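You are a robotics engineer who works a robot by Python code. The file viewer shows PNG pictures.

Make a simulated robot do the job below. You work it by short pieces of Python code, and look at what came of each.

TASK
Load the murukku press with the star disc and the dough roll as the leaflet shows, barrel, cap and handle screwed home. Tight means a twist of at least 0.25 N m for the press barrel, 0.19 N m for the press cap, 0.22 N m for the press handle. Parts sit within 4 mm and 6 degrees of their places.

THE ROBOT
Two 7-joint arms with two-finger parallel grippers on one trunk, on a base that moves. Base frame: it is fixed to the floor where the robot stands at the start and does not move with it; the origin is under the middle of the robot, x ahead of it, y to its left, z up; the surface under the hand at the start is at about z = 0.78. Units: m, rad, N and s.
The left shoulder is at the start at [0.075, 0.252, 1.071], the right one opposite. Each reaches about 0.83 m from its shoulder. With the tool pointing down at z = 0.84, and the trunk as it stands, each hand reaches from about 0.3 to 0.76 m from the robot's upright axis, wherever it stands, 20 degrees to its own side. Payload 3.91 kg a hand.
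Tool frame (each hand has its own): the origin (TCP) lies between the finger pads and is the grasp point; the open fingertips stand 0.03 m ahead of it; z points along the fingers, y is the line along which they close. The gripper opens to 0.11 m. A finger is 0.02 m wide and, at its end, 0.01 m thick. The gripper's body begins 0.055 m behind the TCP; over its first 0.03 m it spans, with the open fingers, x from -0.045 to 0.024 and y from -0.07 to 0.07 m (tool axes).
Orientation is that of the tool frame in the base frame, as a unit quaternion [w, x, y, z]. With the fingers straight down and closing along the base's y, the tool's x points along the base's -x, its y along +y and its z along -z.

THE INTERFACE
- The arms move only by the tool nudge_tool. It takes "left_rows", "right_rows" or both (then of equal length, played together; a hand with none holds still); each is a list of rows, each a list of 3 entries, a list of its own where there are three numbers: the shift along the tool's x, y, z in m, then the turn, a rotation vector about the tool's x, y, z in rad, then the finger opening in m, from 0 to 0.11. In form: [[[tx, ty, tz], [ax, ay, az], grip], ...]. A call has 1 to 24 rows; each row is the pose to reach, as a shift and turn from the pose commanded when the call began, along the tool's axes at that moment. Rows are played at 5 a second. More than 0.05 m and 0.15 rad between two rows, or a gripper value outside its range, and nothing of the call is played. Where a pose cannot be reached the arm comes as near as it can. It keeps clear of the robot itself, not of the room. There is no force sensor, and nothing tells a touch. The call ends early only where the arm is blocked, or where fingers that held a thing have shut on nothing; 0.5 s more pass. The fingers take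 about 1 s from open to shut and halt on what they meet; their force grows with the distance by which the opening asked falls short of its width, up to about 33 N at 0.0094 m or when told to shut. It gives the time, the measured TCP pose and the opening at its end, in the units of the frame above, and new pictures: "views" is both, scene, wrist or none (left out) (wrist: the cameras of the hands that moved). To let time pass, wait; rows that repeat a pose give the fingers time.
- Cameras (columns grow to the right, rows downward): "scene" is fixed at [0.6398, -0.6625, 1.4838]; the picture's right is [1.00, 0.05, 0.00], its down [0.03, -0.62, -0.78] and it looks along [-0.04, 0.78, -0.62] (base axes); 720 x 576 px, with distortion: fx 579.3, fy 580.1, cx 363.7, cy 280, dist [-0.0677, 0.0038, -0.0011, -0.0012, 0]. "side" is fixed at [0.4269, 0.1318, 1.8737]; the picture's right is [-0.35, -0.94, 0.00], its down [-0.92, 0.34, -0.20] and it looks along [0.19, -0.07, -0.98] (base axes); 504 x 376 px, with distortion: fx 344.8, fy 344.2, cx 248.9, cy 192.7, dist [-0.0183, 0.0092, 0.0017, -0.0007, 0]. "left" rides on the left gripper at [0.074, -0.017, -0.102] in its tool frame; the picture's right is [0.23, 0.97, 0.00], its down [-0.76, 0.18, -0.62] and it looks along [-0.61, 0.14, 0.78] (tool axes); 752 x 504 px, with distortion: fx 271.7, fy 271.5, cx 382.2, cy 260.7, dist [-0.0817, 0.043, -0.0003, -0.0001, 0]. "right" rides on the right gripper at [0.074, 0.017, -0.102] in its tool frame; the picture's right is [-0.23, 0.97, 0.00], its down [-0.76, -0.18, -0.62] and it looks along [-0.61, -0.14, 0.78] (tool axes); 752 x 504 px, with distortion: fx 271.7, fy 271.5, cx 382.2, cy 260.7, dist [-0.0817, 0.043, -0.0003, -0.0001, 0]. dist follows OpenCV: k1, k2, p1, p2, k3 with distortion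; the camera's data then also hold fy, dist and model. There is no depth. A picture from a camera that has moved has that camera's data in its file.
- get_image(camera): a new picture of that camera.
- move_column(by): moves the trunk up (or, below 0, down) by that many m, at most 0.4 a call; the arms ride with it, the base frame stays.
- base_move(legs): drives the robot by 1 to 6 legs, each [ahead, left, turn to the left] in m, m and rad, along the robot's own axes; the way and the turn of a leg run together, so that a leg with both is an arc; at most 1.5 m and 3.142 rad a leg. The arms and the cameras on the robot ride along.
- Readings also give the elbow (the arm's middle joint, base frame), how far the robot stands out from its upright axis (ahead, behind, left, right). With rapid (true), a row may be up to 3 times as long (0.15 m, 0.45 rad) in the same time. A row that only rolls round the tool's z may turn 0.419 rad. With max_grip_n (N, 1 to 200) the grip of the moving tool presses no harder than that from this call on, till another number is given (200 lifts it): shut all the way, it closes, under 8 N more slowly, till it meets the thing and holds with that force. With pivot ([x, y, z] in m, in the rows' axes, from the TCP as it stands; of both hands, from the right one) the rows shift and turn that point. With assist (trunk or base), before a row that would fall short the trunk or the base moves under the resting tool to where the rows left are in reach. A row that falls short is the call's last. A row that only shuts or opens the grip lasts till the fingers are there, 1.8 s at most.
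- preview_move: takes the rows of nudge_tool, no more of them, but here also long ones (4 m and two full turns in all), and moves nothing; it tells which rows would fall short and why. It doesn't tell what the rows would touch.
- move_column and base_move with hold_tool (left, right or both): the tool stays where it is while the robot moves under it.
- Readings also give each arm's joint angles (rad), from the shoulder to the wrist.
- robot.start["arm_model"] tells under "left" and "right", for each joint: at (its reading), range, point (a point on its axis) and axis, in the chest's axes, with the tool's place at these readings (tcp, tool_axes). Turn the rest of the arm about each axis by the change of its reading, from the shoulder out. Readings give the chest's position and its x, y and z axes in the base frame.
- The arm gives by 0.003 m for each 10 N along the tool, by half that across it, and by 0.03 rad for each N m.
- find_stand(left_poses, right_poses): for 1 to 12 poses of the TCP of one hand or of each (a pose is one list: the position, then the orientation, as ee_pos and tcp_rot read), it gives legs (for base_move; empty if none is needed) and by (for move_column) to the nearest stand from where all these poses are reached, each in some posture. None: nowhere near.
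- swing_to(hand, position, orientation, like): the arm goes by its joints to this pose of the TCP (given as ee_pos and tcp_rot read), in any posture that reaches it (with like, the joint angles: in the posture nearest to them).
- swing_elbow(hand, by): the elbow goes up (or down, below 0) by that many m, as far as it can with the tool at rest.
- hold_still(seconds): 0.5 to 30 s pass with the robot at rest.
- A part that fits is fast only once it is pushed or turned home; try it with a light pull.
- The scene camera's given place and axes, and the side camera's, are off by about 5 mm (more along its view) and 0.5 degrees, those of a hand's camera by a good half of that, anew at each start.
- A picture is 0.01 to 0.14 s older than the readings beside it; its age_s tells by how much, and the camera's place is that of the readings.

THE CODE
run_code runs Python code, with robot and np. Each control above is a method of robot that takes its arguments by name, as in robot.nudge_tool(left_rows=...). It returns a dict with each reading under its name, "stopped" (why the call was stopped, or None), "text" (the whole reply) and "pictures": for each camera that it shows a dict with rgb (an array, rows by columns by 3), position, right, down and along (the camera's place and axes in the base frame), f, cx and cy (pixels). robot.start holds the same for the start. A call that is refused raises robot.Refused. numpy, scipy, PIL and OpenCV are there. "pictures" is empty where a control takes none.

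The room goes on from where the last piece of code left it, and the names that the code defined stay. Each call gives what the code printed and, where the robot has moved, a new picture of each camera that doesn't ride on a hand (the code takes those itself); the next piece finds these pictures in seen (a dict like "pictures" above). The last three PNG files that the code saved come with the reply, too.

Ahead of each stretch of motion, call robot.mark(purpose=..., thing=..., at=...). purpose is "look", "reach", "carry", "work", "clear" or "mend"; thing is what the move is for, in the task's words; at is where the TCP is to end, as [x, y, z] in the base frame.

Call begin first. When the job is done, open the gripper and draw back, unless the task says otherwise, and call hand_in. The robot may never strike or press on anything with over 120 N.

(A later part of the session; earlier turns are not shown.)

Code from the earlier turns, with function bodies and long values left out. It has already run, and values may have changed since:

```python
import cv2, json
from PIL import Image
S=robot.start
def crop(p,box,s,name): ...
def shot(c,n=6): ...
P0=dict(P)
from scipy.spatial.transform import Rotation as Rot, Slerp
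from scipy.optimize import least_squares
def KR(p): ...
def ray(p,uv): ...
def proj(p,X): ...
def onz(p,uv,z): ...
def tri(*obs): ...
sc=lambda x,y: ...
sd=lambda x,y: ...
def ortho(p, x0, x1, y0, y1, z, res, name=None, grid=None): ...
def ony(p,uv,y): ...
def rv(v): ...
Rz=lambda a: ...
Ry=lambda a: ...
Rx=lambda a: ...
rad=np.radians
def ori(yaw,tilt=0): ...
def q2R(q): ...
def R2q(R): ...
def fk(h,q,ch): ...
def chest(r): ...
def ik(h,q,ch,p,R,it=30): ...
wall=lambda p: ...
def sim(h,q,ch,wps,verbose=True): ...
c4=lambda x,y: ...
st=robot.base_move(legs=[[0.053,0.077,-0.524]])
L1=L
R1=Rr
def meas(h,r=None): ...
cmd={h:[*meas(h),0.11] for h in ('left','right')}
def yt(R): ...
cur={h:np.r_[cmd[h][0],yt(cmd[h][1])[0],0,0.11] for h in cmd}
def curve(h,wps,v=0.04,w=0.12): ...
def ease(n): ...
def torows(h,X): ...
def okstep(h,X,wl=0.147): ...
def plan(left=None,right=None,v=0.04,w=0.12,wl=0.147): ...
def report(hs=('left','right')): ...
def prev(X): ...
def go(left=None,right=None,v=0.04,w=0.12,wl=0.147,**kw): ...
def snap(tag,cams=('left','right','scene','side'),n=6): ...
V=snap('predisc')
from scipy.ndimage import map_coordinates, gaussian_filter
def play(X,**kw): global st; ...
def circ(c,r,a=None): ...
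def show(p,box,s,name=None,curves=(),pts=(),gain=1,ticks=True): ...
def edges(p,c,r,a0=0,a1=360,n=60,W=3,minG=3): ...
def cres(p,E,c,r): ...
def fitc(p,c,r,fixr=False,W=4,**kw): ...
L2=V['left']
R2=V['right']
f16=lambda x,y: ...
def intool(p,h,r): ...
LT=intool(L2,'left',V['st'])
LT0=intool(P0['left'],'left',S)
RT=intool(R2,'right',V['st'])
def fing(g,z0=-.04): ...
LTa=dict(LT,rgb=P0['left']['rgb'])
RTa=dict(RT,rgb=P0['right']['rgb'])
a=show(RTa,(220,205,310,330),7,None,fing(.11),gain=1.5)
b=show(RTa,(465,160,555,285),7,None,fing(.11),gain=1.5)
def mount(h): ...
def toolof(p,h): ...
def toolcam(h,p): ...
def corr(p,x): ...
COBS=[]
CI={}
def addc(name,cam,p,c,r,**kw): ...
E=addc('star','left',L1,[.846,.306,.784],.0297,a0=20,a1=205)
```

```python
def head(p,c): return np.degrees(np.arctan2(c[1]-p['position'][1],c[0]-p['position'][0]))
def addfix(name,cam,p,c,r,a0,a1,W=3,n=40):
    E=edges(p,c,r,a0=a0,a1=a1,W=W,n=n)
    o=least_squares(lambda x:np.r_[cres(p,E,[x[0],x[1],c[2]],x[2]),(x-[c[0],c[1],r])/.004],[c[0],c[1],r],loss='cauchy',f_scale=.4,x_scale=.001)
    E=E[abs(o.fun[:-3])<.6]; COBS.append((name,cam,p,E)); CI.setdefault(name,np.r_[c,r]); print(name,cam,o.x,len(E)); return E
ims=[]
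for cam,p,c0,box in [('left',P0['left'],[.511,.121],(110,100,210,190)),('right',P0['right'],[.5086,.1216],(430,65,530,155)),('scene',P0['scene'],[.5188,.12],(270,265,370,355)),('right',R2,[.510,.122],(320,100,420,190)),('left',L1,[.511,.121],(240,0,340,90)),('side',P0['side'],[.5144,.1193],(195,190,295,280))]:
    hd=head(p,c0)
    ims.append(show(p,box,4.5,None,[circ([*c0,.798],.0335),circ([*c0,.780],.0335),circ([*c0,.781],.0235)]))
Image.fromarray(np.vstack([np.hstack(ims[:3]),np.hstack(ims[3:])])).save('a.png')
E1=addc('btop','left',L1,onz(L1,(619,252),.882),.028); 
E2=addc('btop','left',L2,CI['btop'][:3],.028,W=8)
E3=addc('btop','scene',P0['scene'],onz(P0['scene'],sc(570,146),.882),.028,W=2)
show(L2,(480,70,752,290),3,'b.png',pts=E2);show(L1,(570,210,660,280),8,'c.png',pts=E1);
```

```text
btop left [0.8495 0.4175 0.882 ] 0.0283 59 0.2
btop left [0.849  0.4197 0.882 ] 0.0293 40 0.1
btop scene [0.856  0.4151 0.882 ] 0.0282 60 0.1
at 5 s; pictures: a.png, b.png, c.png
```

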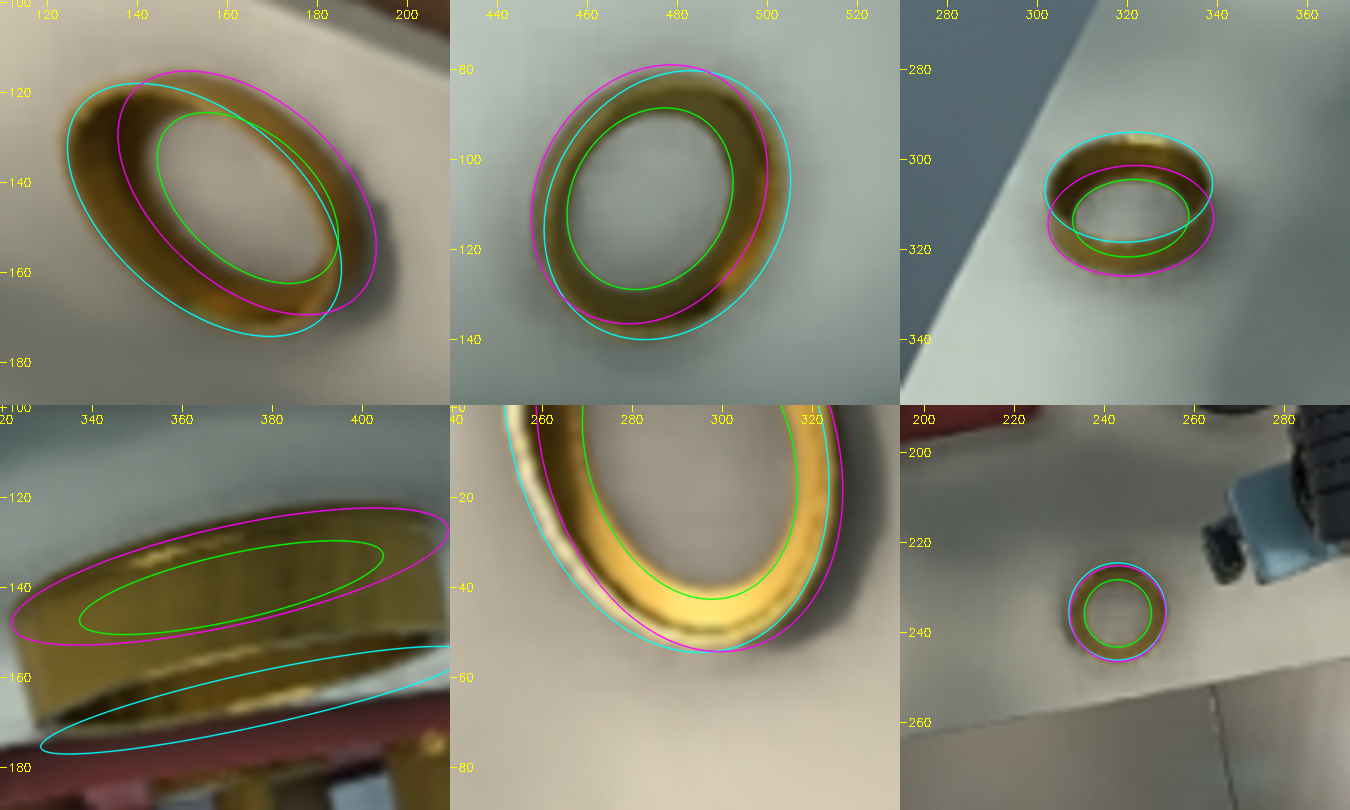

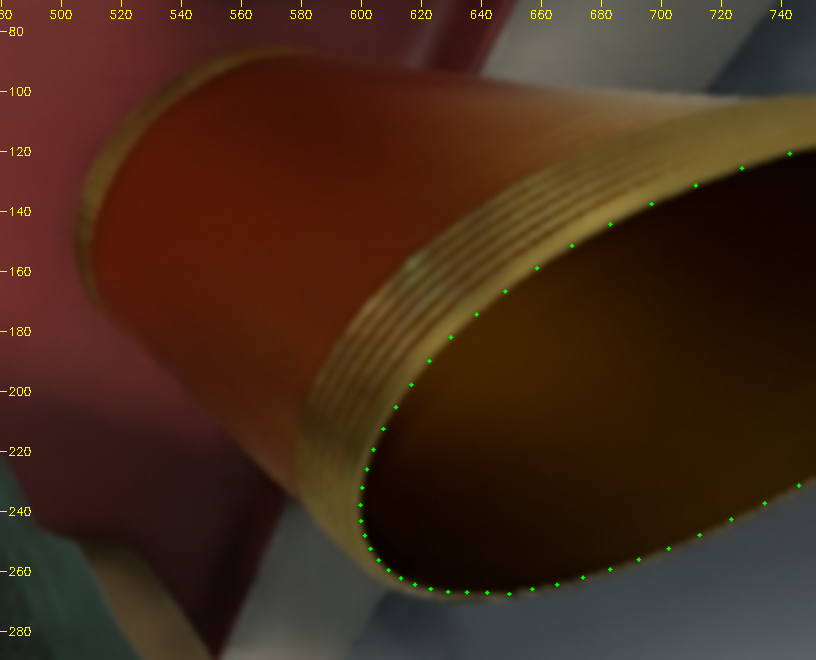

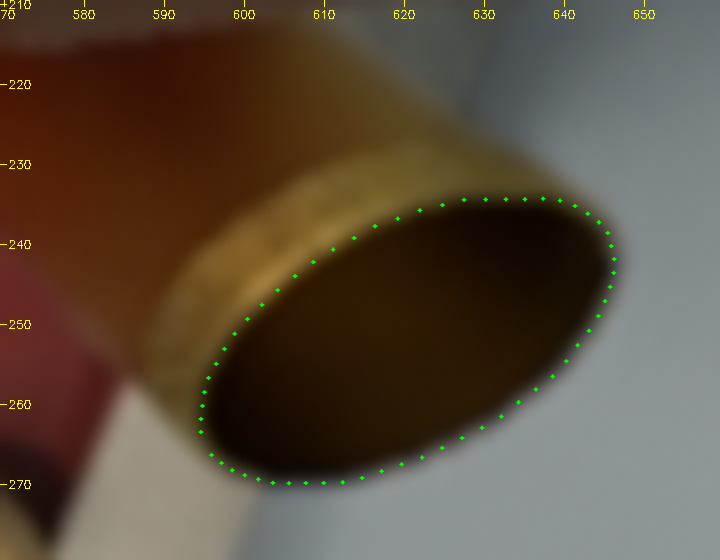

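```python
for cam,p,c0,dz in [('left',P0['left'],[.511,.1205],0),('right',P0['right'],[.5086,.1216],0),('scene',P0['scene'],[.5188,.12],0),('right',R2,[.5105,.121],-.002),('left',L1,[.511,.121],0),('side',P0['side'],[.5144,.1193],0)]:
    hd=head(p,c0)
    addfix('rtop',cam,p,[*c0,.798+dz],.0335,hd-85,hd+85,W=2)
    addfix('rbot',cam,p,[*c0,.7805+dz],.033,hd+110,hd+250,W=2)
FOB={'left':[(.11,1,1,(487.5,220.3)),(.11,1,-1,(473.2,247.3)),(.11,-1,1,(281.2,175.8)),(.11,-1,-1,(280.3,209)),(.08,1,1,(461.8,214.3)),(.08,1,-1,(449.5,242)),(.08,-1,1,(311.3,182))],
     'right':[(.11,-1,1,(281.5,221.3)),(.11,-1,-1,(295.8,248)),(.11,1,1,(483,176.7)),(.11,1,-1,(483.8,210.3))]}
FLN={'left':[(.11,1,-1,(503,316)),(.11,-1,-1,(252,258)),(.08,1,-1,(472.5,311))],'right':[(.11,-1,-1,(268,316)),(.11,1,-1,(522,272))]}
CAMS=['left','right','scene','side']
def BA(usef=True,x0=None):
    names=list(dict.fromkeys(o[0] for o in COBS)); pics=list(dict.fromkeys(id(o[2]) for o in COBS if o[1] in('left','right')))
    def unpack(x):
        C={c:x[6*i:6*i+6] for i,c in enumerate(CAMS)}; G={n:x[26+4*i:30+4*i] for i,n in enumerate(names)}; k=26+4*len(names)
        N={n:x[k+6*i:k+6*i+6] for i,n in enumerate(pics)}; return C,x[24:26],G,N
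    def f(x):
        C,(hw,tz),G,N=unpack(x); r=[]
        for n,c,p,E in COBS:
            if len(E)<4: continue
            r.append(cres(corr(p,C[c]+N.get(id(p),0)),E[::2],G[n][:3],G[n][3])/.4*np.sqrt(10/len(E[::2])))
        for c in CAMS: r.append(C[c]/(np.array([.005,.005,.008,.009,.009,.009])*(.6 if c in('left','right') else 1)))
        for n in N: r.append(N[n]/np.array([.0003]*3+[.001]*3))
        r.append([(hw-.0095)/.001,(tz-.03)/.001]); r.append((G['rtop'][:2]-G['rbot'][:2])/.0001)
        if usef:
            for h in FOB:
                q=corr(toolcam(h,P0[h]),C[h])
                for g,s,sx,uv in FOB[h]: r.append((proj(q,[sx*hw,s*g/2,tz])-uv)/.6)
                for g,s,sx,uv in FLN[h]:
                    d=ray(q,uv); Xp=q['position']+d*(sx*hw-q['position'][0])/d[0]; r.append([(Xp[1]-s*g/2)/.0004])
        return np.concatenate(r)
    x=np.r_[np.zeros(24),.0095,.03,np.concatenate([CI[n] for n in names]),np.zeros(6*len(pics))]
    o=least_squares(f,x,x_scale=.001,loss='soft_l1',diff_step=None,max_nfev=25); C,F,G,N=unpack(o.x)
    sg=unpack(np.sqrt(np.diag(np.linalg.inv(o.jac.T@o.jac))))
    print('cost',o.cost,'F',F)
    for c in C: print(c,C[c],sg[0][c])
    for n in G: print(n,G[n],sg[2][n])
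    return C,G
_=BA(False); CC,GG=BA(True)
```

```text
rtop left [0.5116 0.1181 0.0314] 25
rbot left [0.512  0.1182 0.0339] 33
rtop right [0.5087 0.1226 0.0312] 28
rbot right [0.51   0.1213 0.0336] 37
rtop scene [0.5189 0.1187 0.0322] 29
rbot scene [0.5192 0.1202 0.0337] 40
rtop right [0.504  0.1185 0.0341] 22
rbot right [0.5113 0.1217 0.0326] 40
rtop left [0.5101 0.1215 0.0332] 17
rbot left [0.5082 0.1195 0.0343] 17
rtop side [0.5136 0.1185 0.0328] 35
rbot side [0.5144 0.1192 0.0338] 37
cost 38.68767823173226 F [0.0095 0.03  ]
left [ 0.0016  0.0006  0.0008 -0.     -0.0031 -0.0012] [0.0018 0.0018 0.0013 0.0022 0.0017 0.0025]
right [ 0.001   0.0012  0.0005  0.0007  0.0002 -0.0039] [0.0015 0.0019 0.0014 0.004  0.0044 0.0043]
scene [-0.003  -0.0005 -0.0014 -0.0021  0.0039  0.0047] [0.0038 0.0033 0.0027 0.0029 0.0034 0.0032]
side [ 0.0002  0.0014 -0.0006  0.0018  0.0032  0.0025] [0.0044 0.0045 0.0031 0.0042 0.0042 0.0027]
star [0.8473 0.3077 0.7865 0.0293] [0.0014 0.0019 0.0017 0.0001]
sev [0.9328 0.3135 0.7954 0.0295] [0.0015 0.0021 0.0019 0.0001]
rib [0.905  0.1548 0.7954 0.0297] [0.0021 0.002  0.0025 0.0003]
ptop [0.8235 0.1865 0.8198 0.0079] [0.0013 0.0019 0.0016 0.0001]
btop [0.8474 0.4172 0.8858 0.0281] [0.0016 0.002  0.0019 0.0002]
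rtop [0.5115 0.1227 0.7968 0.0327] [0.0012 0.0015 0.0014 0.0002]
rbot [0.5116 0.1227 0.7801 0.0331] [0.0012 0.0015 0.0013 0.0002]
cost 52.18853746330433 F [0.0095 0.0269]
left [-0.0006  0.0037  0.0042 -0.0025  0.0016 -0.0033] [0.0003 0.0008 0.001  0.0019 0.002  0.0014]
right [-0.0017  0.0036  0.0006  0.0023  0.0007 -0.0066] [0.0005 0.0009 0.001  0.0028 0.0032 0.0022]
scene [-0.0023 -0.0002 -0.0022 -0.0012  0.002  -0.0023] [0.0034 0.003  0.0025 0.0029 0.0031 0.0024]
side [ 0.0002  0.0005  0.0019  0.      0.0013 -0.0014] [0.0043 0.0044 0.003  0.0039 0.004  0.002 ]
star [0.8504 0.3036 0.7855 0.0292] [0.0005 0.0004 0.0013 0.0001]
sev [0.936  0.3091 0.794  0.0295] [0.0007 0.0005 0.0015 0.0001]
rib [0.9077 0.1506 0.7939 0.0297] [0.0017 0.0006 0.0022 0.0003]
ptop [0.8261 0.1826 0.819  0.0079] [0.0005 0.0005 0.0012 0.0001]
btop [0.8515 0.4135 0.8844 0.0281] [0.0007 0.0008 0.0016 0.0002]
rtop [0.5141 0.1202 0.7985 0.0324] [0.0005 0.0004 0.0007 0.0002]
rbot [0.5141 0.1201 0.7816 0.0331] [0.0005 0.0004 0.0006 0.0002]
at 5 s; pictures: none, as the robot has not moved
```

```python
def C_(p,cam): return corr(p,CC[cam])
def tp(V,h):
    p,R=toolof(V[h],h); print(h,'tool by camera',p,'minus cmd',p-cmd[h][0],'dR',Rot.from_matrix(R@cmd[h][1].T).as_rotvec()); return p,R
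tp(V,'left');tp(V,'right')
robot.mark(purpose='reach',thing='star disc',at=[0.851,0.304,0.811])
go(left=[[.8513,.3044,.817,-28,0,.072]],v=0.03)
V=snap('disc1'); tp(V,'left')
p=C_(V['left'],'left'); c,r,E,e=fitc(p,GG['star'][:3],GG['star'][3],fixr=True); print(c,r,e)
show(p,(230,120,540,330),4,'a.png',pts=E); show(V['scene'],(455,205,535,280),11,'b.png',gain=1.3);
```

```text
left tool by camera [0.8479 0.3013 0.8692] minus cmd [-0.0011 -0.0007 -0.0008] dR [ 0.0005  0.004  -0.0014]
right tool by camera [0.4508 0.0803 0.8444] minus cmd [-0.0007  0.0023 -0.0006] dR [-0.0017  0.0017 -0.0023]
t 6.1 stopped None
left [0.8492 0.3044 0.8173] dp [-0.0021  0.      0.0003] dR [-0.001   0.0044 -0.0022] gap 0.0719 q [-0.661, 2.126, 0.616, 1.0, 2.117, -1.162, -0.166] elb [0.5683, 0.3693, 1.1146] wall 0.197
left tool by camera [0.85   0.3055 0.8155] minus cmd [-0.0013  0.0011 -0.0015] dR [-0.0002  0.0051 -0.0012]
[0.851  0.3042 0.7856] 0.02924730685083096 0.10178762718762864
at 6 s; pictures: scene, side, a.png, b.png
```

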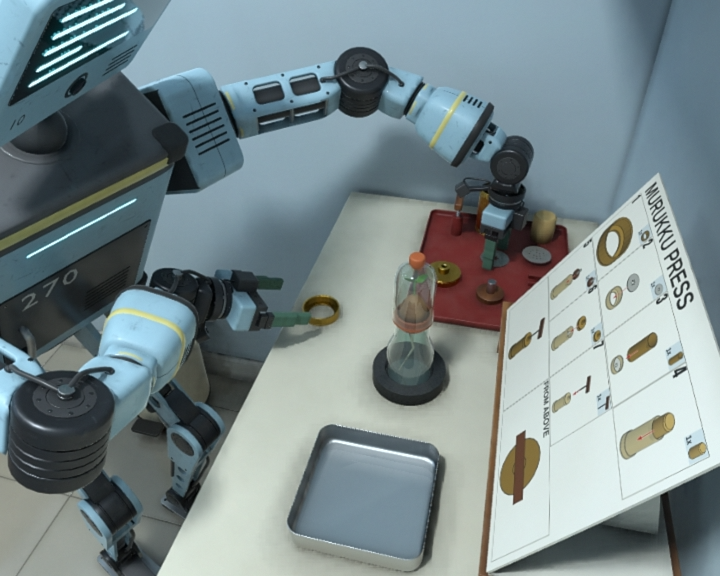

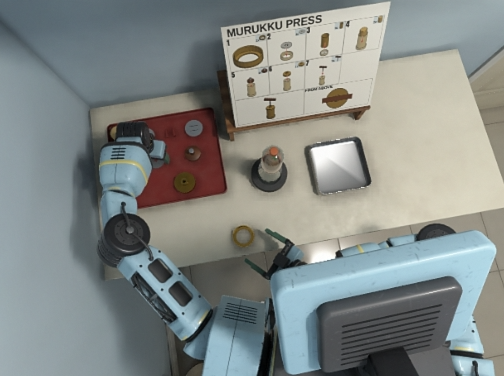

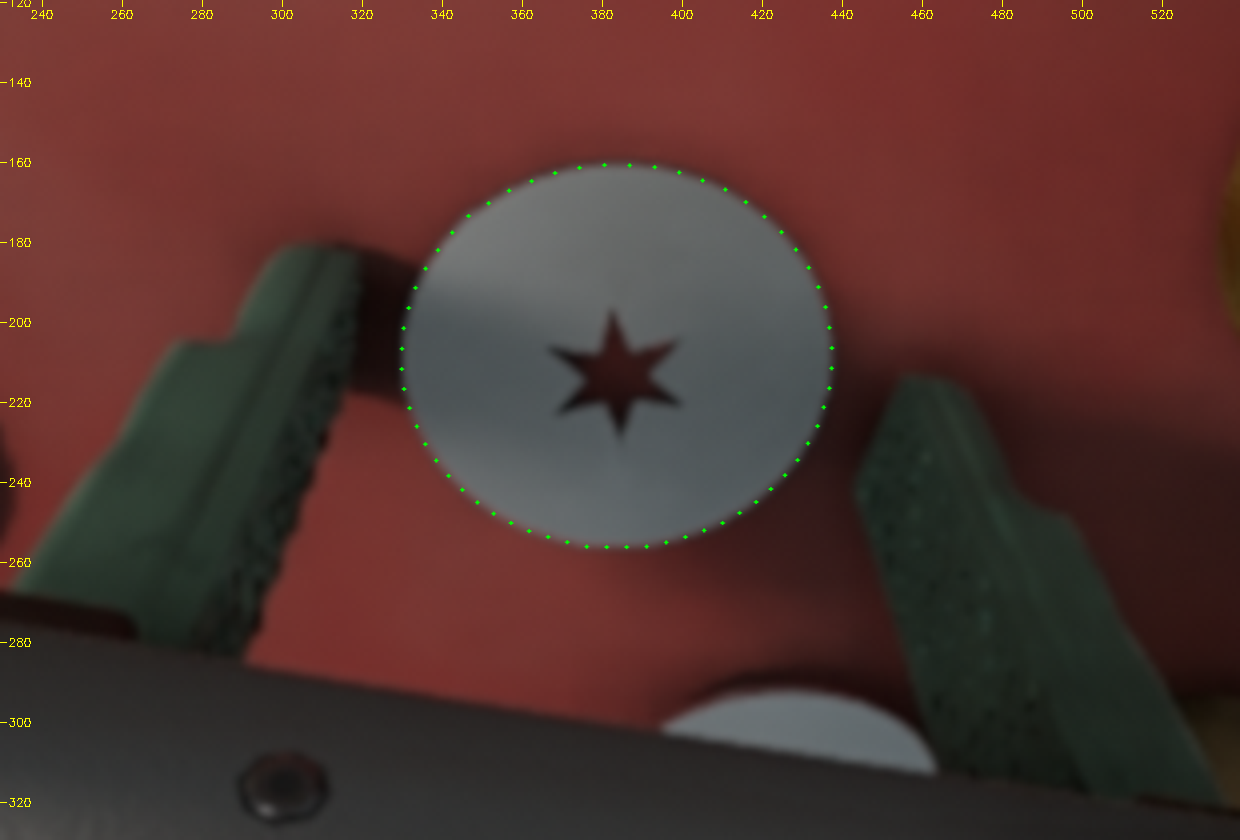

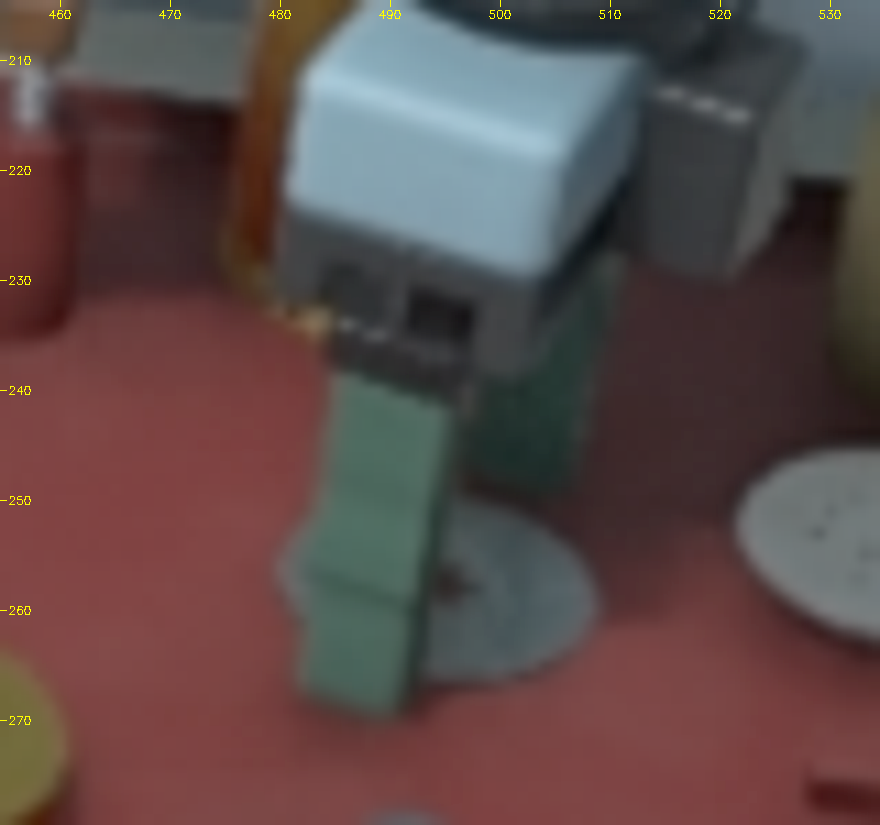

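```python
def TC(V,h): return corr(toolcam(h,V[h]),CC[h])
RD=GG['star'][3]
print(fitc(TC(V,'left'),[0,0,.03],RD,fixr=True)[0])
go(left=[[.8520,.3034,.8115,-28,0,.072]])
V=snap('disc2'); tp(V,'left')
p=TC(V,'left'); c,r,E,e=fitc(p,[0,0,.026],RD,fixr=True); print(c,r,e)
show(p,(230,120,540,330),4,'a.png',gain=1.4); show(V['scene'],(455,205,535,280),11,'b.png',gain=1.3);
```

```text
[-0.0017 -0.0006  0.0298]
t 6.7 stopped None
left [0.8505 0.306  0.8133] dp [-0.0015  0.0026  0.0018] dR [ 0.0005  0.0019 -0.0003] gap 0.0719 q [-0.679, 2.133, 0.621, 0.983, 2.126, -1.159, -0.173] elb [0.5719, 0.3703, 1.1108] wall 0.195
left tool by camera [0.8514 0.3045 0.8136] minus cmd [-0.0006  0.0011  0.0021] dR [ 0.0006  0.0022 -0.0005]
[-0.0004 -0.0015  0.0278] 0.02924730685083096 0.10223023785123364
at 7 s; pictures: scene, side, a.png, b.png
```

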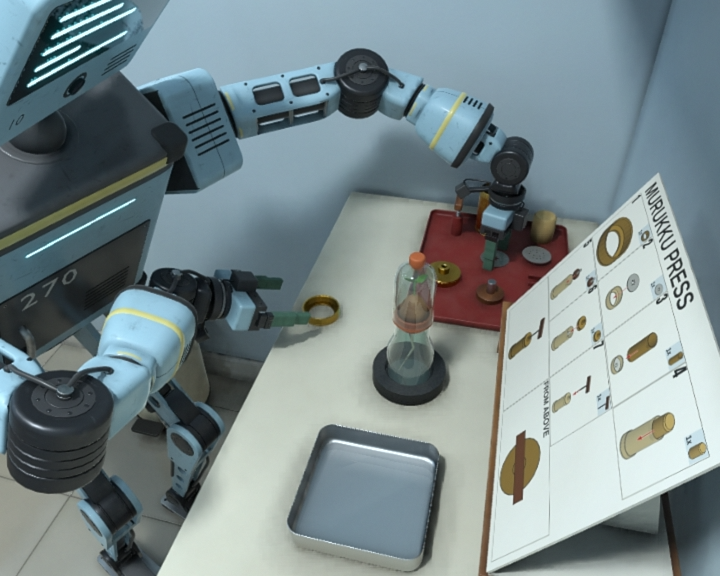

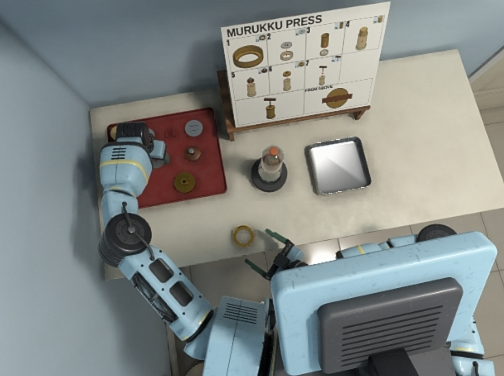

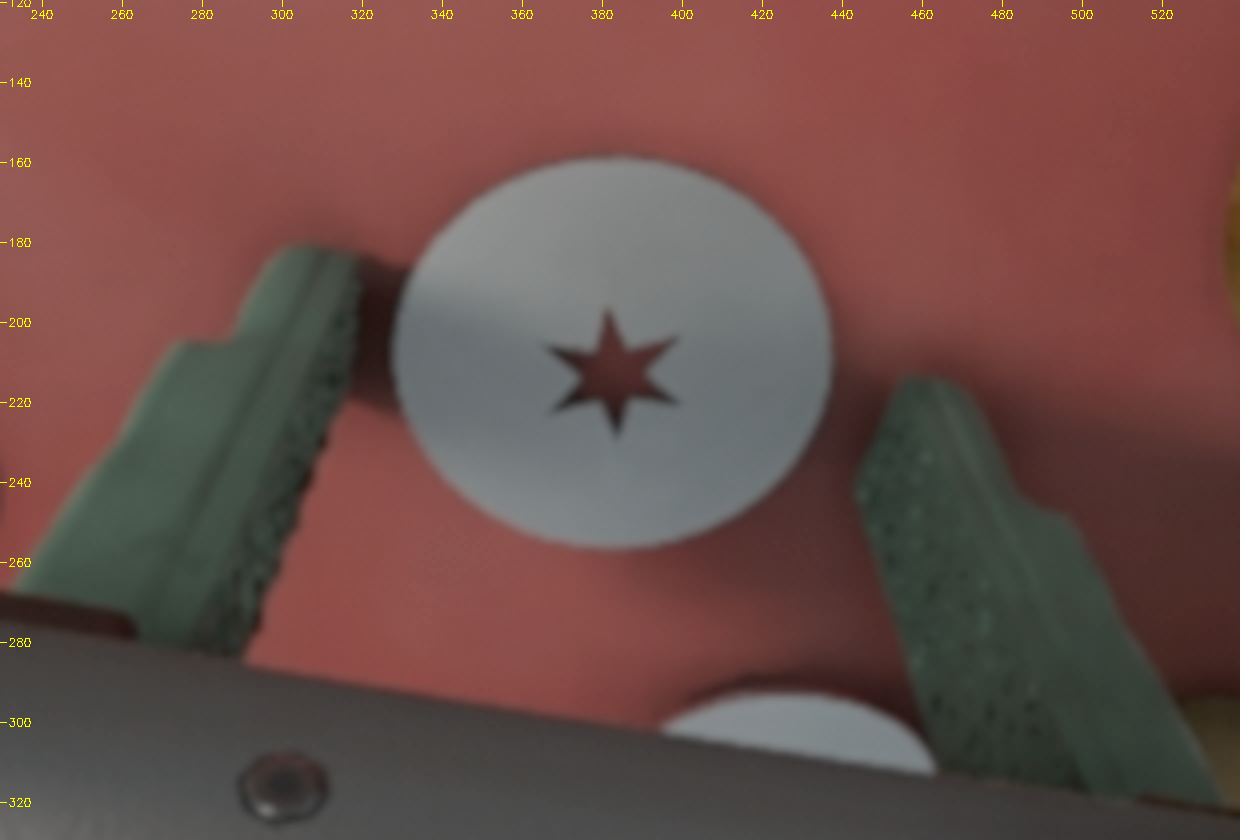

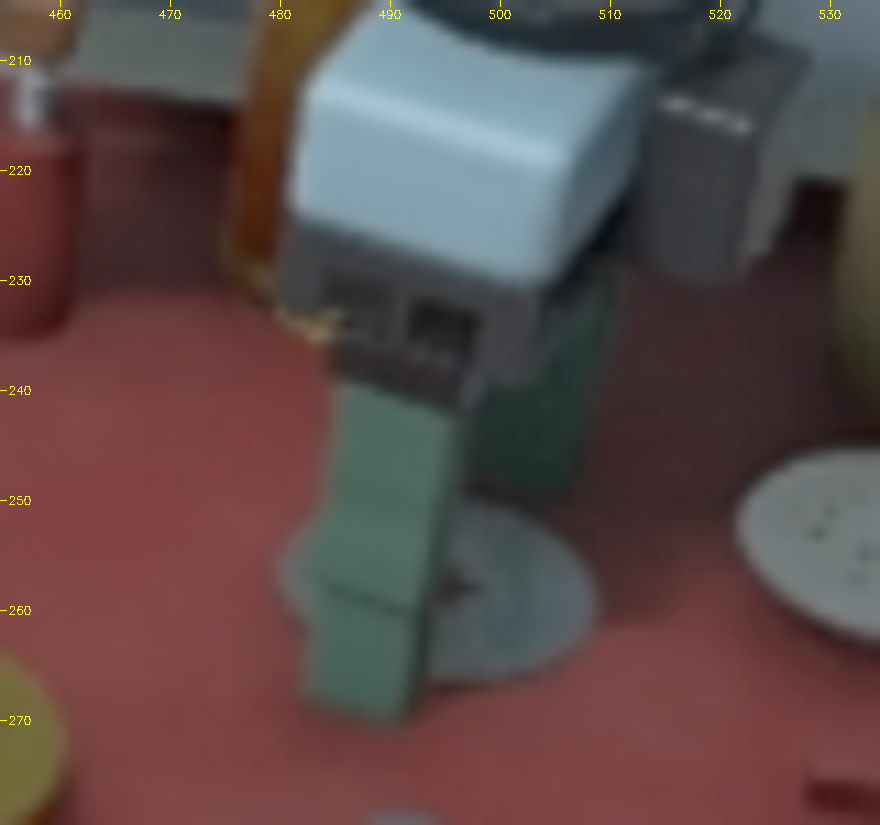

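```python
robot.mark(purpose='reach',thing='star disc',at=[0.851,0.304,0.814])
a=[.8520,.3030,.8138,-28,0]
play({'left':np.array([a+[.066],a+[.045],a+[.045]])},max_grip_n=14)
V=snap('disc3'); tp(V,'left')
p=TC(V,'left'); c,r,E,e=fitc(p,[0,0,.027],RD,fixr=True); print(c,r,e)
show(p,(230,120,540,330),4,'a.png',gain=1.4);
```

```text
t 8.1 stopped None
left [0.8517 0.3038 0.8136] dp [-0.0003  0.0008 -0.0002] dR [-0.0015  0.0024 -0.0003] gap 0.0569 q [-0.679, 2.135, 0.623, 0.983, 2.124, -1.157, -0.171] elb [0.572, 0.3677, 1.113] wall 0.198
left tool by camera [0.8531 0.3051 0.8141] minus cmd [0.0011 0.0021 0.0003] dR [ 0.001  -0.0002  0.0008]
[0.0009 0.0004 0.0281] 0.02924730685083096 0.09903655855186386
at 8 s; pictures: scene, side, a.png
```

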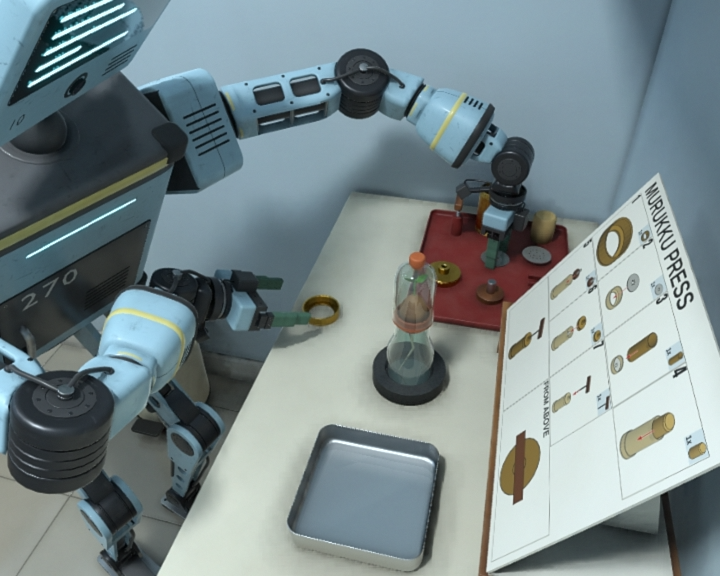

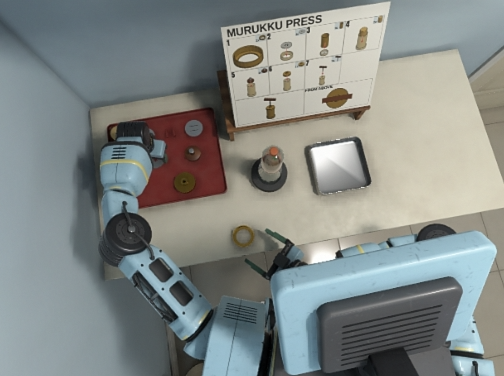

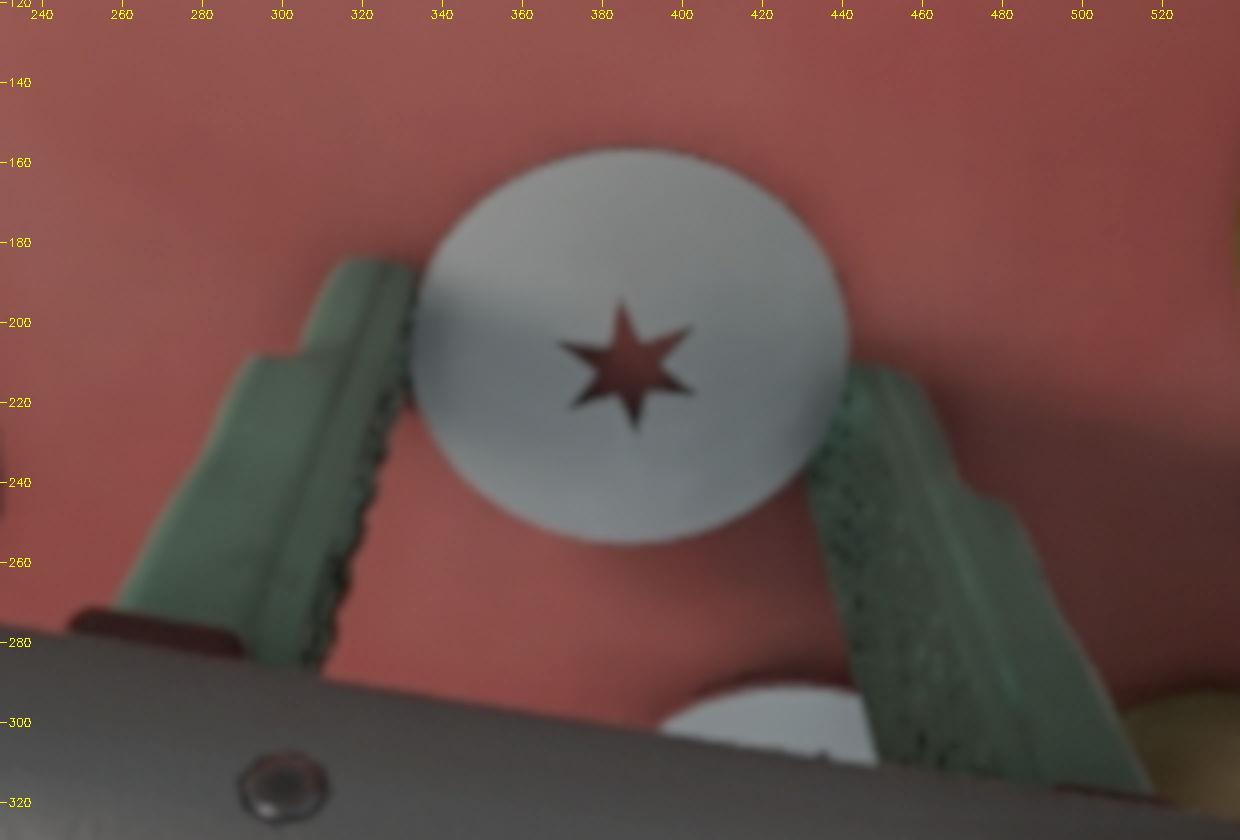

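```python
robot.mark(purpose='carry',thing='star disc',at=[0.514,0.120,0.83])
go(left=[[.850,.302,.835,-28,0,.045],[.835,.294,.862,-29,0,.045]],v=0.02)
V=snap('disc4',('left',),3); tp(V,'left')
p=TC(V,'left'); c,r,E,e=fitc(p,[0,0,.027],RD,fixr=True); print(c,r,e)
if st['left_finger_gap']>.054 and abs(c[2]-.028)<.002 and e<.3:
    X=plan(left=[[.72,.232,.875,-34,0,.045],[.55,.14,.862,-43,0,.045],[.5145,.120,.842,-45,0,.045]],v=0.035); prev(X); play(X)
    V=snap('disc5'); tp(V,'left'); tp(V,'right')
    show(V['right'],(290,100,490,260),6,'b.png',gain=1.2)
show(V['left'],(230,100,540,330),4,'a.png',gain=1.2);
```

```text
t 9.2 stopped None
left [0.8361 0.2948 0.8608] dp [ 0.0011  0.0008 -0.0012] dR [ 0.0005  0.0019 -0.0013] gap 0.0569 q [-0.494, 2.087, 0.585, 1.129, 2.044, -1.237, -0.093] elb [0.5586, 0.3886, 1.1394] wall 0.179
left tool by camera [0.8368 0.2941 0.86  ] minus cmd [ 0.0018  0.0001 -0.002 ] dR [ 0.0001  0.0064 -0.001 ]
[0.0009 0.0004 0.0279] 0.02924730685083096 0.10834929336431556
11 rows: every row is in reach
t 12.0 stopped None
left [0.5148 0.1202 0.8413] dp [ 0.0003  0.0002 -0.0007] dR [-0.0018  0.0008 -0.0031] gap 0.0569 q [-0.26, 2.133, 0.532, 2.447, 1.548, -1.054, 1.004] elb [0.5423, 0.388, 1.1836] wall 0.183
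left tool by camera [0.5141 0.121  0.8409] minus cmd [-0.0004  0.001  -0.0011] dR [-0.0013  0.0021 -0.0013]
right tool by camera [0.451  0.0793 0.844 ] minus cmd [-0.0006  0.0013 -0.001 ] dR [-0.0026  0.0028 -0.0039]
at 12 s; pictures: scene, side, b.png, a.png
```

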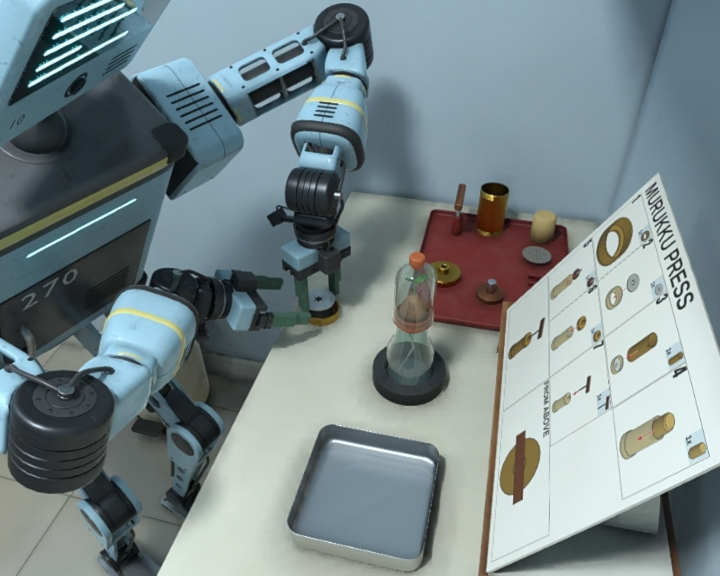

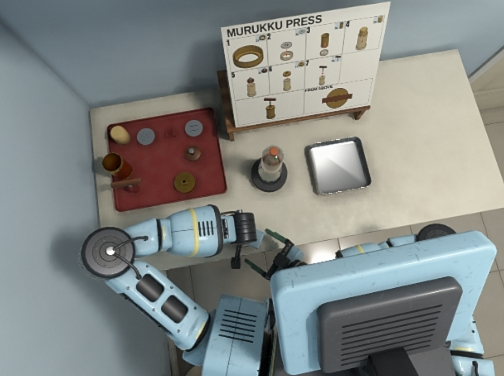

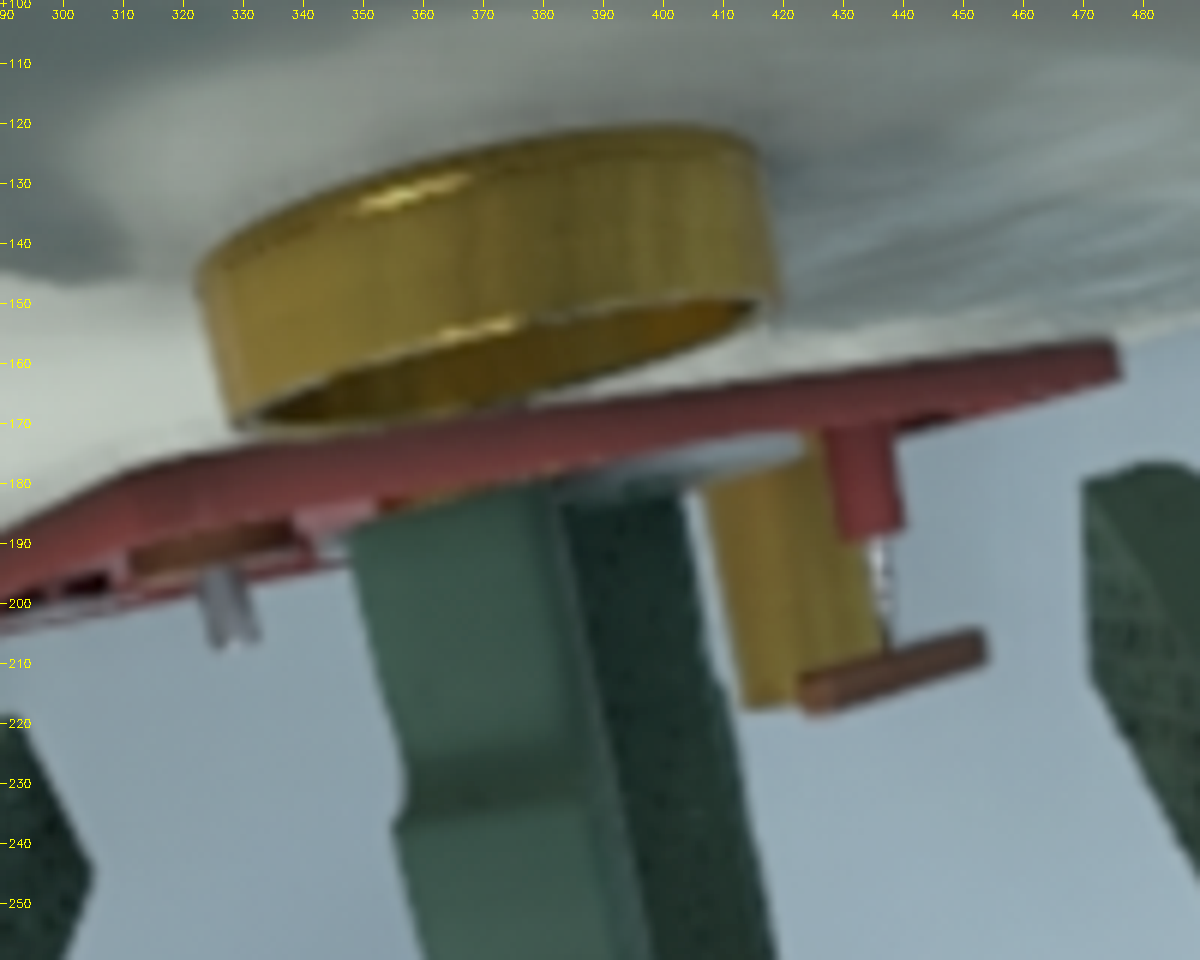

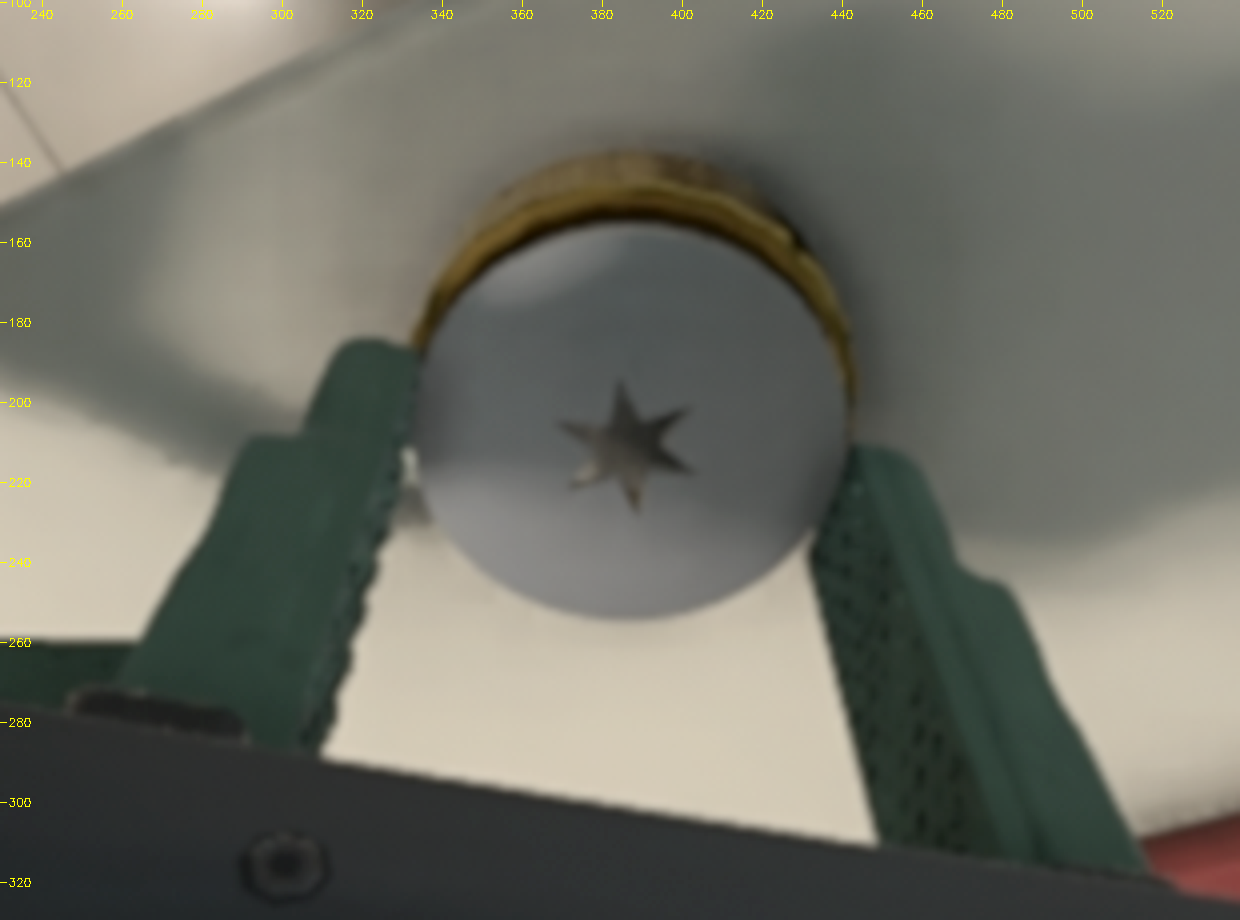

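```python
robot.mark(purpose='carry',thing='star disc',at=[0.515,0.119,0.830])
go(left=[[.5147,.1188,.8308,-45,0,.045]],v=0.012)
V=snap('disc6'); tp(V,'left'); tp(V,'right')
p=TC(V,'left'); c,r,E,e=fitc(p,[0,0,.027],RD,fixr=True); print(c,r,e)
show(V['right'],(300,110,450,210),8,'b.png',gain=1.2)
show(p,(305,130,470,275),7,'a.png',gain=1.4);
show(p,(305,130,470,275),7,'c.png',[circ(c,RD),circ(c+[0,0,.0035],.0325)],gain=1.4);
```

```text
t 12.6 stopped None
left [0.5148 0.1206 0.8305] dp [ 0.0001  0.0018 -0.0003] dR [-0.0018  0.0008 -0.0031] gap 0.0569 q [-0.3, 2.152, 0.527, 2.433, 1.513, -1.026, 1.021] elb [0.5485, 0.3828, 1.1817] wall 0.187
left tool by camera [0.5171 0.1198 0.8293] minus cmd [ 0.0024  0.001  -0.0015] dR [-0.0014  0.0039 -0.0007]
right tool by camera [0.4513 0.0789 0.8438] minus cmd [-0.0003  0.001  -0.0012] dR [-0.0025  0.0032 -0.0043]
[ 0.0018 -0.      0.0256] 0.02924730685083096 0.329675326521745
at 13 s; pictures: scene, side, b.png, a.png, c.png
```

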